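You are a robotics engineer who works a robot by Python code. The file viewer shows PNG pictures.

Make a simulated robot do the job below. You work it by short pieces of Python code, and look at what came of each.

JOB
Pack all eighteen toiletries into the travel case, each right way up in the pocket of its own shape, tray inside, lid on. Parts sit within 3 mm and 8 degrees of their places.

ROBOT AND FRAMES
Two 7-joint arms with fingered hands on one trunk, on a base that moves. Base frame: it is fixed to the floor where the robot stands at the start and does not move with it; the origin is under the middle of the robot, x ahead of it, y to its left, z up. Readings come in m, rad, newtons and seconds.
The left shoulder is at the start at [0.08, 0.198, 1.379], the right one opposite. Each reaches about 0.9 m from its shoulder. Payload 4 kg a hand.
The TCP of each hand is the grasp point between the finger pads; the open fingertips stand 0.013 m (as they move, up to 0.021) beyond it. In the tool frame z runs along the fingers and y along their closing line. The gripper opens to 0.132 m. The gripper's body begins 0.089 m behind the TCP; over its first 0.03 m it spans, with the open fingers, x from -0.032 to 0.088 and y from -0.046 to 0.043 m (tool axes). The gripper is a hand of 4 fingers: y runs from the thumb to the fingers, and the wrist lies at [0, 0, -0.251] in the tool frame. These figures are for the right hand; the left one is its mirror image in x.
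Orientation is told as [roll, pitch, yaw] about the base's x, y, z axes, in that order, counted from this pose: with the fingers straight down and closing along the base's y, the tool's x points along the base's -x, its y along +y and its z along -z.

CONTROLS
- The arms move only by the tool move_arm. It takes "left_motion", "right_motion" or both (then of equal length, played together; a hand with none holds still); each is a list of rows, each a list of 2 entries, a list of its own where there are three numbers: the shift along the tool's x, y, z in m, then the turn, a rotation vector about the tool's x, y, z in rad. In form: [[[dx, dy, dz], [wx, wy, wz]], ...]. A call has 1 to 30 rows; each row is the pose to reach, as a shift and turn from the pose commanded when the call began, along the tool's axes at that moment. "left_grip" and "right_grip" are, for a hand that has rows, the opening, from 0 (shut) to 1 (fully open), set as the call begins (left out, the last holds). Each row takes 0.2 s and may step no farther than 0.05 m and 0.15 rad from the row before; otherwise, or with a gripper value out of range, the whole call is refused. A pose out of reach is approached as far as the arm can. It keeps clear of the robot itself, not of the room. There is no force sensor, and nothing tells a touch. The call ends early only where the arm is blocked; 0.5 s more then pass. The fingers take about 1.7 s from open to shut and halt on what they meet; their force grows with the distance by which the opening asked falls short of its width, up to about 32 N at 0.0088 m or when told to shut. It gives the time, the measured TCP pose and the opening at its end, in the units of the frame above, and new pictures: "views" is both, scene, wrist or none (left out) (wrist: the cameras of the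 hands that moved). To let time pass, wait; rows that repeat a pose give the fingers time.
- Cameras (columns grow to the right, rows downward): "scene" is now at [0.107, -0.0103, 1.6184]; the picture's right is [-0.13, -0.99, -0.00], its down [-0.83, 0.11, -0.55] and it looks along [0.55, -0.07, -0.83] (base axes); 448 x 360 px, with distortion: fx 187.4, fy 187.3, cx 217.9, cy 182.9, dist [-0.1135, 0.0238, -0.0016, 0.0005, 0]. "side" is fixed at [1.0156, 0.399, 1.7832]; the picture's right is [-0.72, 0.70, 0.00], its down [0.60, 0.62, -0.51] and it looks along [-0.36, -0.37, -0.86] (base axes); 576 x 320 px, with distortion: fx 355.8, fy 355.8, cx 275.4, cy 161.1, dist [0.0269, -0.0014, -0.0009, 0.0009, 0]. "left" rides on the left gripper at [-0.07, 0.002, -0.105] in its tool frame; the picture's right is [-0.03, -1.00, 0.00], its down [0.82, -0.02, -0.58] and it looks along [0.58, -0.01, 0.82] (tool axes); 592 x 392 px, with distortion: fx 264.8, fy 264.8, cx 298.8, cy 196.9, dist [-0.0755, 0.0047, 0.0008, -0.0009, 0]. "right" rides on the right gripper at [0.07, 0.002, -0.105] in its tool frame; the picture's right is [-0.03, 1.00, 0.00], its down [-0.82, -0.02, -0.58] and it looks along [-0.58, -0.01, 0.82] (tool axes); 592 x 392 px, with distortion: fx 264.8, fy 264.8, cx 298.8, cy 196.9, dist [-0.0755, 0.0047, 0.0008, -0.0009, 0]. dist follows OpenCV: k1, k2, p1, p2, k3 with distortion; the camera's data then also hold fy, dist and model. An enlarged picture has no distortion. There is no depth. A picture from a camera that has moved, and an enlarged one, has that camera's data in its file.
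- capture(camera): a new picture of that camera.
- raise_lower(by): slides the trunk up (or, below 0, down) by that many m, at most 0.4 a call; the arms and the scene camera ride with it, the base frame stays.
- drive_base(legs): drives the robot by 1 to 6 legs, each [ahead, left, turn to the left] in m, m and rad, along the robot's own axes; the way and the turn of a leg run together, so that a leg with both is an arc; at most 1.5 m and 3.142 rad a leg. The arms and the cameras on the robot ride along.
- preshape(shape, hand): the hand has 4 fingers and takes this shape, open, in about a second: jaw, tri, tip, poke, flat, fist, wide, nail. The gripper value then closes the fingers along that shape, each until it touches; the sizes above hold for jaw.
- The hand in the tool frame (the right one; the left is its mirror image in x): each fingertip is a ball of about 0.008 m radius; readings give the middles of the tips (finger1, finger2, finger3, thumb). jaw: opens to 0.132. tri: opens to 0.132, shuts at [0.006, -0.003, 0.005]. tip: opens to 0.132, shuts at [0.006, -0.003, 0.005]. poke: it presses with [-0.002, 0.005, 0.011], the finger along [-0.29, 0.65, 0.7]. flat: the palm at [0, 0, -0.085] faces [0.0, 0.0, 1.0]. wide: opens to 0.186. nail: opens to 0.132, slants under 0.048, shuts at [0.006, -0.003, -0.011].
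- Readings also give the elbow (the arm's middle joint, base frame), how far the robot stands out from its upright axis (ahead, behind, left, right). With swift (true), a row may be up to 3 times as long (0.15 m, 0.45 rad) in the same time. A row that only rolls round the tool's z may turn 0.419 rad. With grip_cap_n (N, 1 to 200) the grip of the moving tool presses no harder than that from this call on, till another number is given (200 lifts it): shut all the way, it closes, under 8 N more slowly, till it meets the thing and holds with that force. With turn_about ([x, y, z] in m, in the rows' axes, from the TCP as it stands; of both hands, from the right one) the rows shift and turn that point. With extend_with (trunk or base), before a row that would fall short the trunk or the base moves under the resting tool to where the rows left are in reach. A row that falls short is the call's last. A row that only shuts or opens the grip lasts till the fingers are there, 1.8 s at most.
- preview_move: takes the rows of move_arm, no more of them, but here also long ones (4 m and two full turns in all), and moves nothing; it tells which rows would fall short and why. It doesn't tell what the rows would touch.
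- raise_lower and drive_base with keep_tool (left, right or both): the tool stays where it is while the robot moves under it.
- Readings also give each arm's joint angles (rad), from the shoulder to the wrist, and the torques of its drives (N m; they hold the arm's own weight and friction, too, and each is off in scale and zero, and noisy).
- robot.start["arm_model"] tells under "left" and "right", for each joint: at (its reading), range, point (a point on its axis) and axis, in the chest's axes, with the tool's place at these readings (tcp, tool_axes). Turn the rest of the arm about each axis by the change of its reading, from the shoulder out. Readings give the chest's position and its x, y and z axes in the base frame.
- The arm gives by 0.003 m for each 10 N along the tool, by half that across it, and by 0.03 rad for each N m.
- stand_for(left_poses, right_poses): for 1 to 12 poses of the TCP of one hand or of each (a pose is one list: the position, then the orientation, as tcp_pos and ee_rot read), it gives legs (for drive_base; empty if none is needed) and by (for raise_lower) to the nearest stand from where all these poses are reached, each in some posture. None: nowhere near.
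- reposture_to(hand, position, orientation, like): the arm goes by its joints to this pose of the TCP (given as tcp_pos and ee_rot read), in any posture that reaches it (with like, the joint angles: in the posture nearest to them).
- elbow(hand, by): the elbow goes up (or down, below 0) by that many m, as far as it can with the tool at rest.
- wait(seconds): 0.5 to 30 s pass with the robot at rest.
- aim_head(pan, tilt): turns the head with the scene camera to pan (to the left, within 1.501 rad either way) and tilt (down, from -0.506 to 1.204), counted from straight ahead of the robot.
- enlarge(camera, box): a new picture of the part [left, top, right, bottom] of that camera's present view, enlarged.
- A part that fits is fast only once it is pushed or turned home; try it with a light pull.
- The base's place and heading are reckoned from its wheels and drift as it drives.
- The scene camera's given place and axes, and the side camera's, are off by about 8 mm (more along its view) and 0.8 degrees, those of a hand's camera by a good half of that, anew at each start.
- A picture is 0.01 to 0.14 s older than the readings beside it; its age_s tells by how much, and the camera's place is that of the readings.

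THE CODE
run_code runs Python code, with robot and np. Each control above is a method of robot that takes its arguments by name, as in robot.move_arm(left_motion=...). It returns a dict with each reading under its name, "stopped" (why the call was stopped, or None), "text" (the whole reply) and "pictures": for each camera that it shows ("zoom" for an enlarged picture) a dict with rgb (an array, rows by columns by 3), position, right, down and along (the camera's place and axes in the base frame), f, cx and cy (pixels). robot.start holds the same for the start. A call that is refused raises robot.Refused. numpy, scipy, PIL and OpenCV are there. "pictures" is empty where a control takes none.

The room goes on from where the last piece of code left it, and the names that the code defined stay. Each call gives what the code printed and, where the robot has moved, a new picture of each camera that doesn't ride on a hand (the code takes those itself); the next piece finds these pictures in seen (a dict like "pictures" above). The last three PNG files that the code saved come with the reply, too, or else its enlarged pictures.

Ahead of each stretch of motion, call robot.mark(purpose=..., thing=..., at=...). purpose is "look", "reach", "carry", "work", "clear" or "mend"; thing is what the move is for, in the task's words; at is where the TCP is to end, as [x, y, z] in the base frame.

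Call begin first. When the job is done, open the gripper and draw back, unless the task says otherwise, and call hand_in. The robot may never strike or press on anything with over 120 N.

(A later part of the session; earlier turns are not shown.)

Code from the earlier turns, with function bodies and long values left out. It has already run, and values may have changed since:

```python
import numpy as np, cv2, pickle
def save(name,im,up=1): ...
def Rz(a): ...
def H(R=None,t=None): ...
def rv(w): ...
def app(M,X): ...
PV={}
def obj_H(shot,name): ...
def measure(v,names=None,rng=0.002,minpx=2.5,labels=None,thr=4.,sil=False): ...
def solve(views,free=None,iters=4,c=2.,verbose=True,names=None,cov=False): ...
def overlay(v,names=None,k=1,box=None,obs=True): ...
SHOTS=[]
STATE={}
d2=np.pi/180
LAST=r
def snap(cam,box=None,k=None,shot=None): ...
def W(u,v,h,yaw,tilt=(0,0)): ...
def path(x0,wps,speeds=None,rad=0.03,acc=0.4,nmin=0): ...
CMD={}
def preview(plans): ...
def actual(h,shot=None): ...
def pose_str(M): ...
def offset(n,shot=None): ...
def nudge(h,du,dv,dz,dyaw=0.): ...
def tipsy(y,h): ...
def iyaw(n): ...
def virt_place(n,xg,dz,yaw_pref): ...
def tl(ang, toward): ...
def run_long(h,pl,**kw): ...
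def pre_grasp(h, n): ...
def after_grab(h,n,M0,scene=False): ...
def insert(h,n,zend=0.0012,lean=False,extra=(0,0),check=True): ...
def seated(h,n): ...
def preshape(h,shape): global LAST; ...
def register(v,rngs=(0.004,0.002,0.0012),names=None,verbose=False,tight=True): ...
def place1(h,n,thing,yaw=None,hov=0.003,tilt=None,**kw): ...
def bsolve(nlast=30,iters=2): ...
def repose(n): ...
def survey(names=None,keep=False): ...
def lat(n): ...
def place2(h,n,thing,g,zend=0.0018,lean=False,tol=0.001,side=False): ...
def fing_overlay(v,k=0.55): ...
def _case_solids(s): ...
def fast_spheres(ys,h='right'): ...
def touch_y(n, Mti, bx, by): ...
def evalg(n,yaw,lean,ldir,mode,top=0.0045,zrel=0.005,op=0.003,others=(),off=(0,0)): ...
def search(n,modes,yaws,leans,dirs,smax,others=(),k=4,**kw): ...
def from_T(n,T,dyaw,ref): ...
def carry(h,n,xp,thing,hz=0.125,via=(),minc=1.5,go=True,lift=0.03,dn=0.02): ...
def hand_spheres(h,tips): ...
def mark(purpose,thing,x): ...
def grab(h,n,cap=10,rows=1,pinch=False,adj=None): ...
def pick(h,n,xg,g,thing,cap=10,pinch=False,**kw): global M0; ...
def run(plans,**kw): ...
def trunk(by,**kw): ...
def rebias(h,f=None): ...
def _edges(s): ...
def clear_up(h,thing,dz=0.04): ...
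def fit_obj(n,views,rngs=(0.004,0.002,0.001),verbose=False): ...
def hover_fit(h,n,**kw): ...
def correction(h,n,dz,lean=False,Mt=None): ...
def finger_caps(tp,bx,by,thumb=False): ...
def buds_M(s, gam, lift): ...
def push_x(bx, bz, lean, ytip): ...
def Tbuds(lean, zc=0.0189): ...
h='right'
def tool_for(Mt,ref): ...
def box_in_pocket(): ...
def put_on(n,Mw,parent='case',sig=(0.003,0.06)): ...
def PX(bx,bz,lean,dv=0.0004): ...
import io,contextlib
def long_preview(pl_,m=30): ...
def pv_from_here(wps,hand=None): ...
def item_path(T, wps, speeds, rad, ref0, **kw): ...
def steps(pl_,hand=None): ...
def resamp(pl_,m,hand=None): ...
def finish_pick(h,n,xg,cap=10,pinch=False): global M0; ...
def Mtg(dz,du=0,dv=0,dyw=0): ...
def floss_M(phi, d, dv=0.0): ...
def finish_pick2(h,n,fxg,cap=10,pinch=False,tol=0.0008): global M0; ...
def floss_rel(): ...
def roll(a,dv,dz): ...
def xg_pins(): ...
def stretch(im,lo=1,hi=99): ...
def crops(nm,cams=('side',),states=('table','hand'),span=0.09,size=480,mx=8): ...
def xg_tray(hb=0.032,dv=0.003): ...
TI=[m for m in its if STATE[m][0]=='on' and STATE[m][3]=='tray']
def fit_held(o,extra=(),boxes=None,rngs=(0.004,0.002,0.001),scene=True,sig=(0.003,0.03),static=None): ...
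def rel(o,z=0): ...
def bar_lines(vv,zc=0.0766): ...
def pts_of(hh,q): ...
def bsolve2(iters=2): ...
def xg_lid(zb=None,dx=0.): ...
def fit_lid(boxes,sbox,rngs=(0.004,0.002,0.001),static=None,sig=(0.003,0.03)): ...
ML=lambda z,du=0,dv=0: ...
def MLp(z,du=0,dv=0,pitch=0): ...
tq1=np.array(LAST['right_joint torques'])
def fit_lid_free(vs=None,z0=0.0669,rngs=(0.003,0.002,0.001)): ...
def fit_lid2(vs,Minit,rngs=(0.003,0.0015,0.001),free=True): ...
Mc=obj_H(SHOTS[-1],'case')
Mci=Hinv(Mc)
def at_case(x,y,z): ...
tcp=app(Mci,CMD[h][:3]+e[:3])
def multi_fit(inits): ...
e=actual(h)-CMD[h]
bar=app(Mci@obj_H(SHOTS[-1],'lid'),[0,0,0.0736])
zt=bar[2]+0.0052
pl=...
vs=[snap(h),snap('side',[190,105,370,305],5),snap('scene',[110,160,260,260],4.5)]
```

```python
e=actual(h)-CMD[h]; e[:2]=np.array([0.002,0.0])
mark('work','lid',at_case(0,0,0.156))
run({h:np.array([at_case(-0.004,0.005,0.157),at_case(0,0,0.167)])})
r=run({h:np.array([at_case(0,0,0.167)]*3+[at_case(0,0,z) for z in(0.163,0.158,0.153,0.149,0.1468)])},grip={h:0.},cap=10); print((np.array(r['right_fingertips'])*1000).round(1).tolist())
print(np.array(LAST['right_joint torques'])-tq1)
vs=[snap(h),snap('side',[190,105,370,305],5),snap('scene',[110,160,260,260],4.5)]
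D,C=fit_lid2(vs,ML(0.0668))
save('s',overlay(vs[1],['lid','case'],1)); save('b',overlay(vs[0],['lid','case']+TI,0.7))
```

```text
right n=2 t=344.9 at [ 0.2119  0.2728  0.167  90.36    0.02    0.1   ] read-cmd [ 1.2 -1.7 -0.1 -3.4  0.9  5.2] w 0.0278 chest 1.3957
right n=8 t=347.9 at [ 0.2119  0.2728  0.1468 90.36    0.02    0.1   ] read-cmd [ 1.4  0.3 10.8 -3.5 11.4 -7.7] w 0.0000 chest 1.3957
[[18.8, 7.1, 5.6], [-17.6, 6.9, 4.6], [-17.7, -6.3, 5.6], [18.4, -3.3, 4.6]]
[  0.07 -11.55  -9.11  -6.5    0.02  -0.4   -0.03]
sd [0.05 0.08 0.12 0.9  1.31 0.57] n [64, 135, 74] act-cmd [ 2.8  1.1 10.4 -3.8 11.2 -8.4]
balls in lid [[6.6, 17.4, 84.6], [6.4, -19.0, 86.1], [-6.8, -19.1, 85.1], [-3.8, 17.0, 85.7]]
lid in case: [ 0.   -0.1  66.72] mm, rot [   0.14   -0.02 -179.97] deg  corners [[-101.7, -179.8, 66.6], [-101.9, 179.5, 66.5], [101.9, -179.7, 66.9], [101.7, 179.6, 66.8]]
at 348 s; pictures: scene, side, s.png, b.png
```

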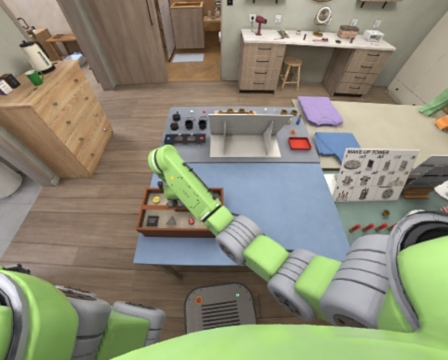

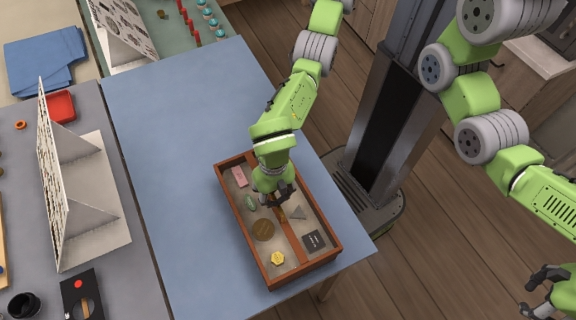

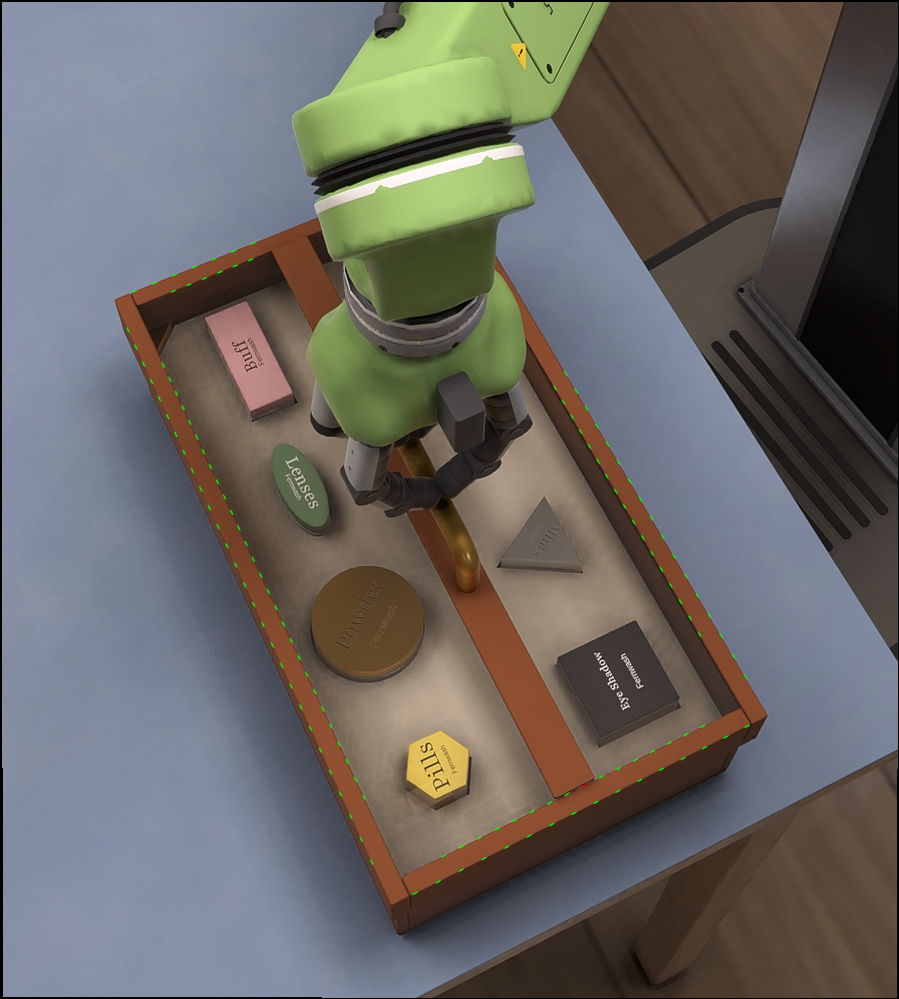

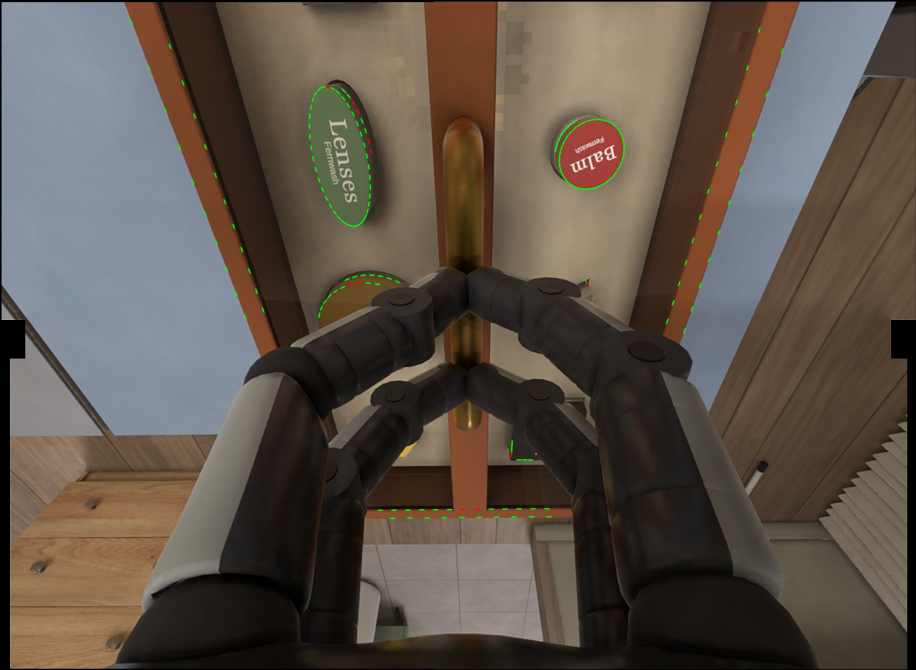

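```python
xe_=W(0.20,0.0,0.19,55)
mark('clear','lid',xe_)
run({h:np.array([at_case(0,0,0.155),at_case(0,0,0.168),at_case(0,0,0.184)])})
pl=path(CMD[h],[W(0.212,0.24,0.197,88),xe_],[0.025,0.04],rad=0.02); pv_=preview({h:pl}); print(len(pl),pv_.split('\n')[0])
if 'every row' in pv_: run({h:pl},grip={h:1.0},cap=200)
vs=[snap('side',[195,115,360,305],6),snap('scene',[125,170,240,255],6)]
st=['case','table']+TI; register(vs[1],(0.003,0.0015,0.001),names=st+['lid'])
k0,kc=repose('case'); put_on('lid',ML(0.0668),'case',sig=(0.003,0.02)); kl=STATE['lid'][1]; kt=STATE['tray'][1]
for rng in(0.002,0.001):
    for w_ in vs: measure(w_,st+['lid'],rng=rng)
    solve(vs,free=lambda q:q in(kc,kl,kt) or q.startswith('n:c'),names=st+['lid'],verbose=False,iters=2)
print('case moved',((PV[kc]-PV[k0])*1000).round(2)); rel('lid'); rel('tray')
for m in TI: fit_obj(m,vs,(0.0015,0.001)); print(m,offset(m))
save('s',vs[0]['p']['rgb']); save('c',vs[1]['p']['rgb'],1.5)
print(LAST['left_width'],LAST['right_width'])
```

```text
right n=3 t=349.1 at [ 0.2119  0.2728  0.184  90.36    0.02    0.1   ] read-cmd [ 0.9 -0.4  0.7 -3.4 -3.5  1.4] w 0.0000 chest 1.3955
10 every row is in reach
right n=10 t=351.6 at [ 0.2   0.    0.19 55.    0.    0.  ] read-cmd [-1.2  0.9  0.3 -2.3 -0.2  3.6] w 0.1313 chest 1.3942
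case moved [-0.9  -0.56  1.38]
lid in case: [ 0.36  0.18 65.32] mm, rot [  0.01   0.24 179.94] deg  corners [[-101.6, -179.4, 65.8], [-101.2, 180.0, 64.9], [102.0, -179.6, 65.8], [102.3, 179.7, 64.8]]
tray in case: [ 0.28 -0.44 54.59] mm, rot [-0.21 -0.04 -0.15] deg  corners [[91.7, 168.3, 54.1], [90.8, -169.7, 55.3], [-90.3, 168.8, 53.9], [-91.2, -169.2, 55.1]]
lenses off u 0.35 v 0.46 z -0.15 mm yaw 1.54 lean u 0.12 v 0.49 deg
balm off u -0.37 v -0.44 z -0.05 mm yaw 0.00 lean u 0.11 v -0.77 deg
pills off u 0.37 v -0.26 z 0.15 mm yaw -0.79 lean u -0.69 v -0.78 deg
pins off u -0.43 v 0.49 z -0.05 mm yaw 0.06 lean u -0.11 v -0.31 deg
buff off u 0.54 v 0.34 z -0.47 mm yaw 0.19 lean u 0.33 v -0.08 deg
powder off u -0.33 v -0.40 z -0.17 mm yaw 0.00 lean u -0.48 v 1.08 deg
shadow off u -0.09 v -1.04 z 0.10 mm yaw -0.07 lean u 1.13 v 0.74 deg
mints off u -0.06 v 0.13 z -0.49 mm yaw 0.51 lean u -0.30 v 1.04 deg
0.0259 0.1313
at 352 s; pictures: scene, side, s.png, c.png
```

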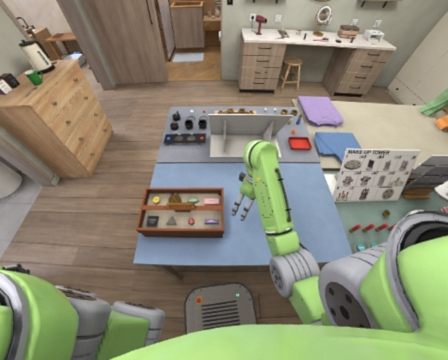

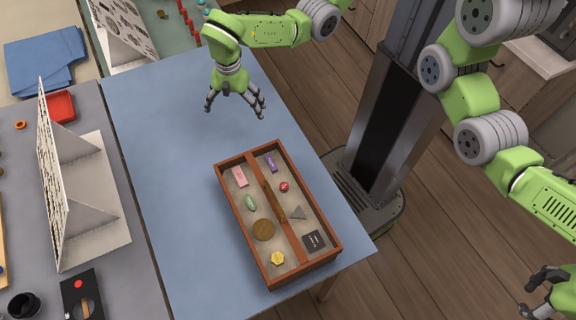

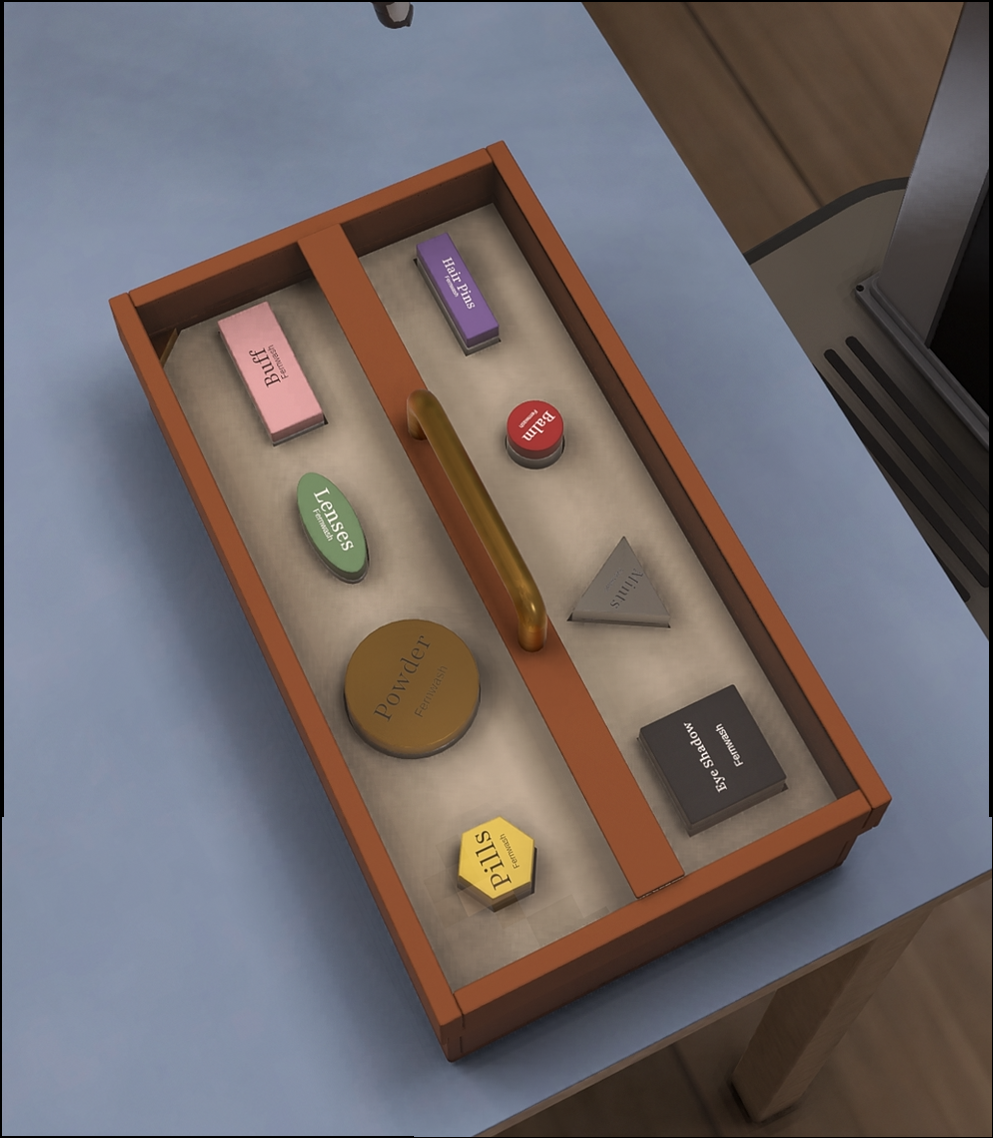

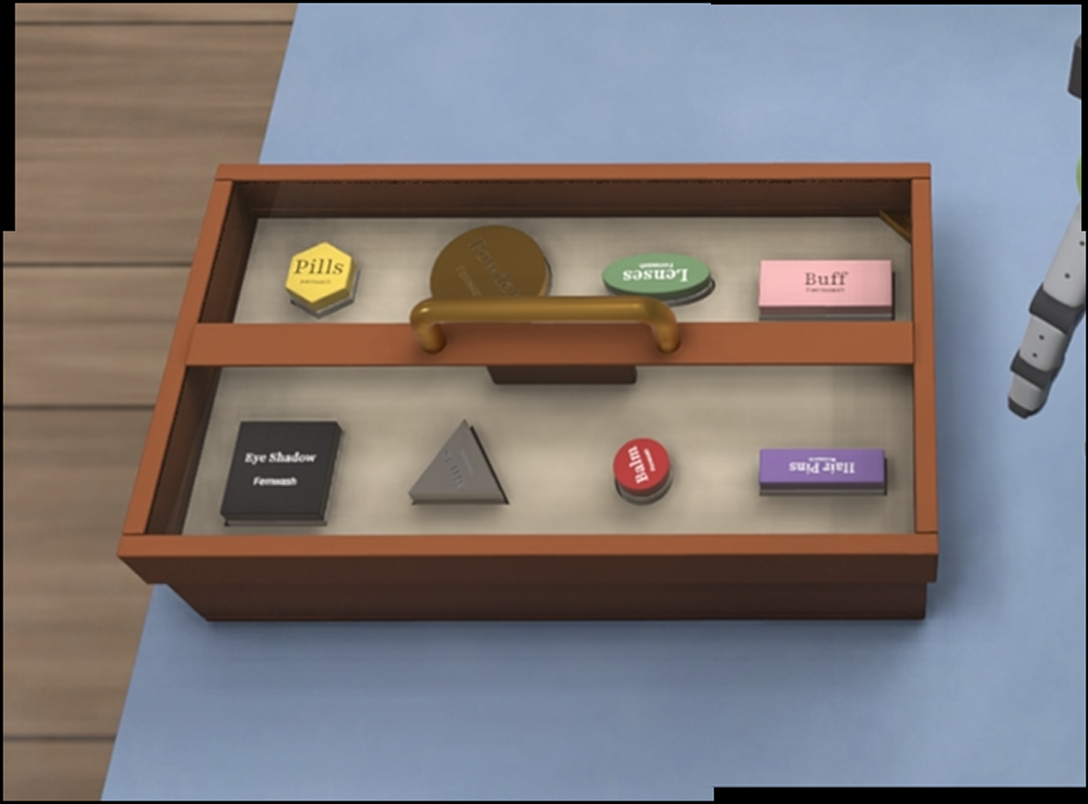

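Request:
hand_in()

```text
Handed in.
```

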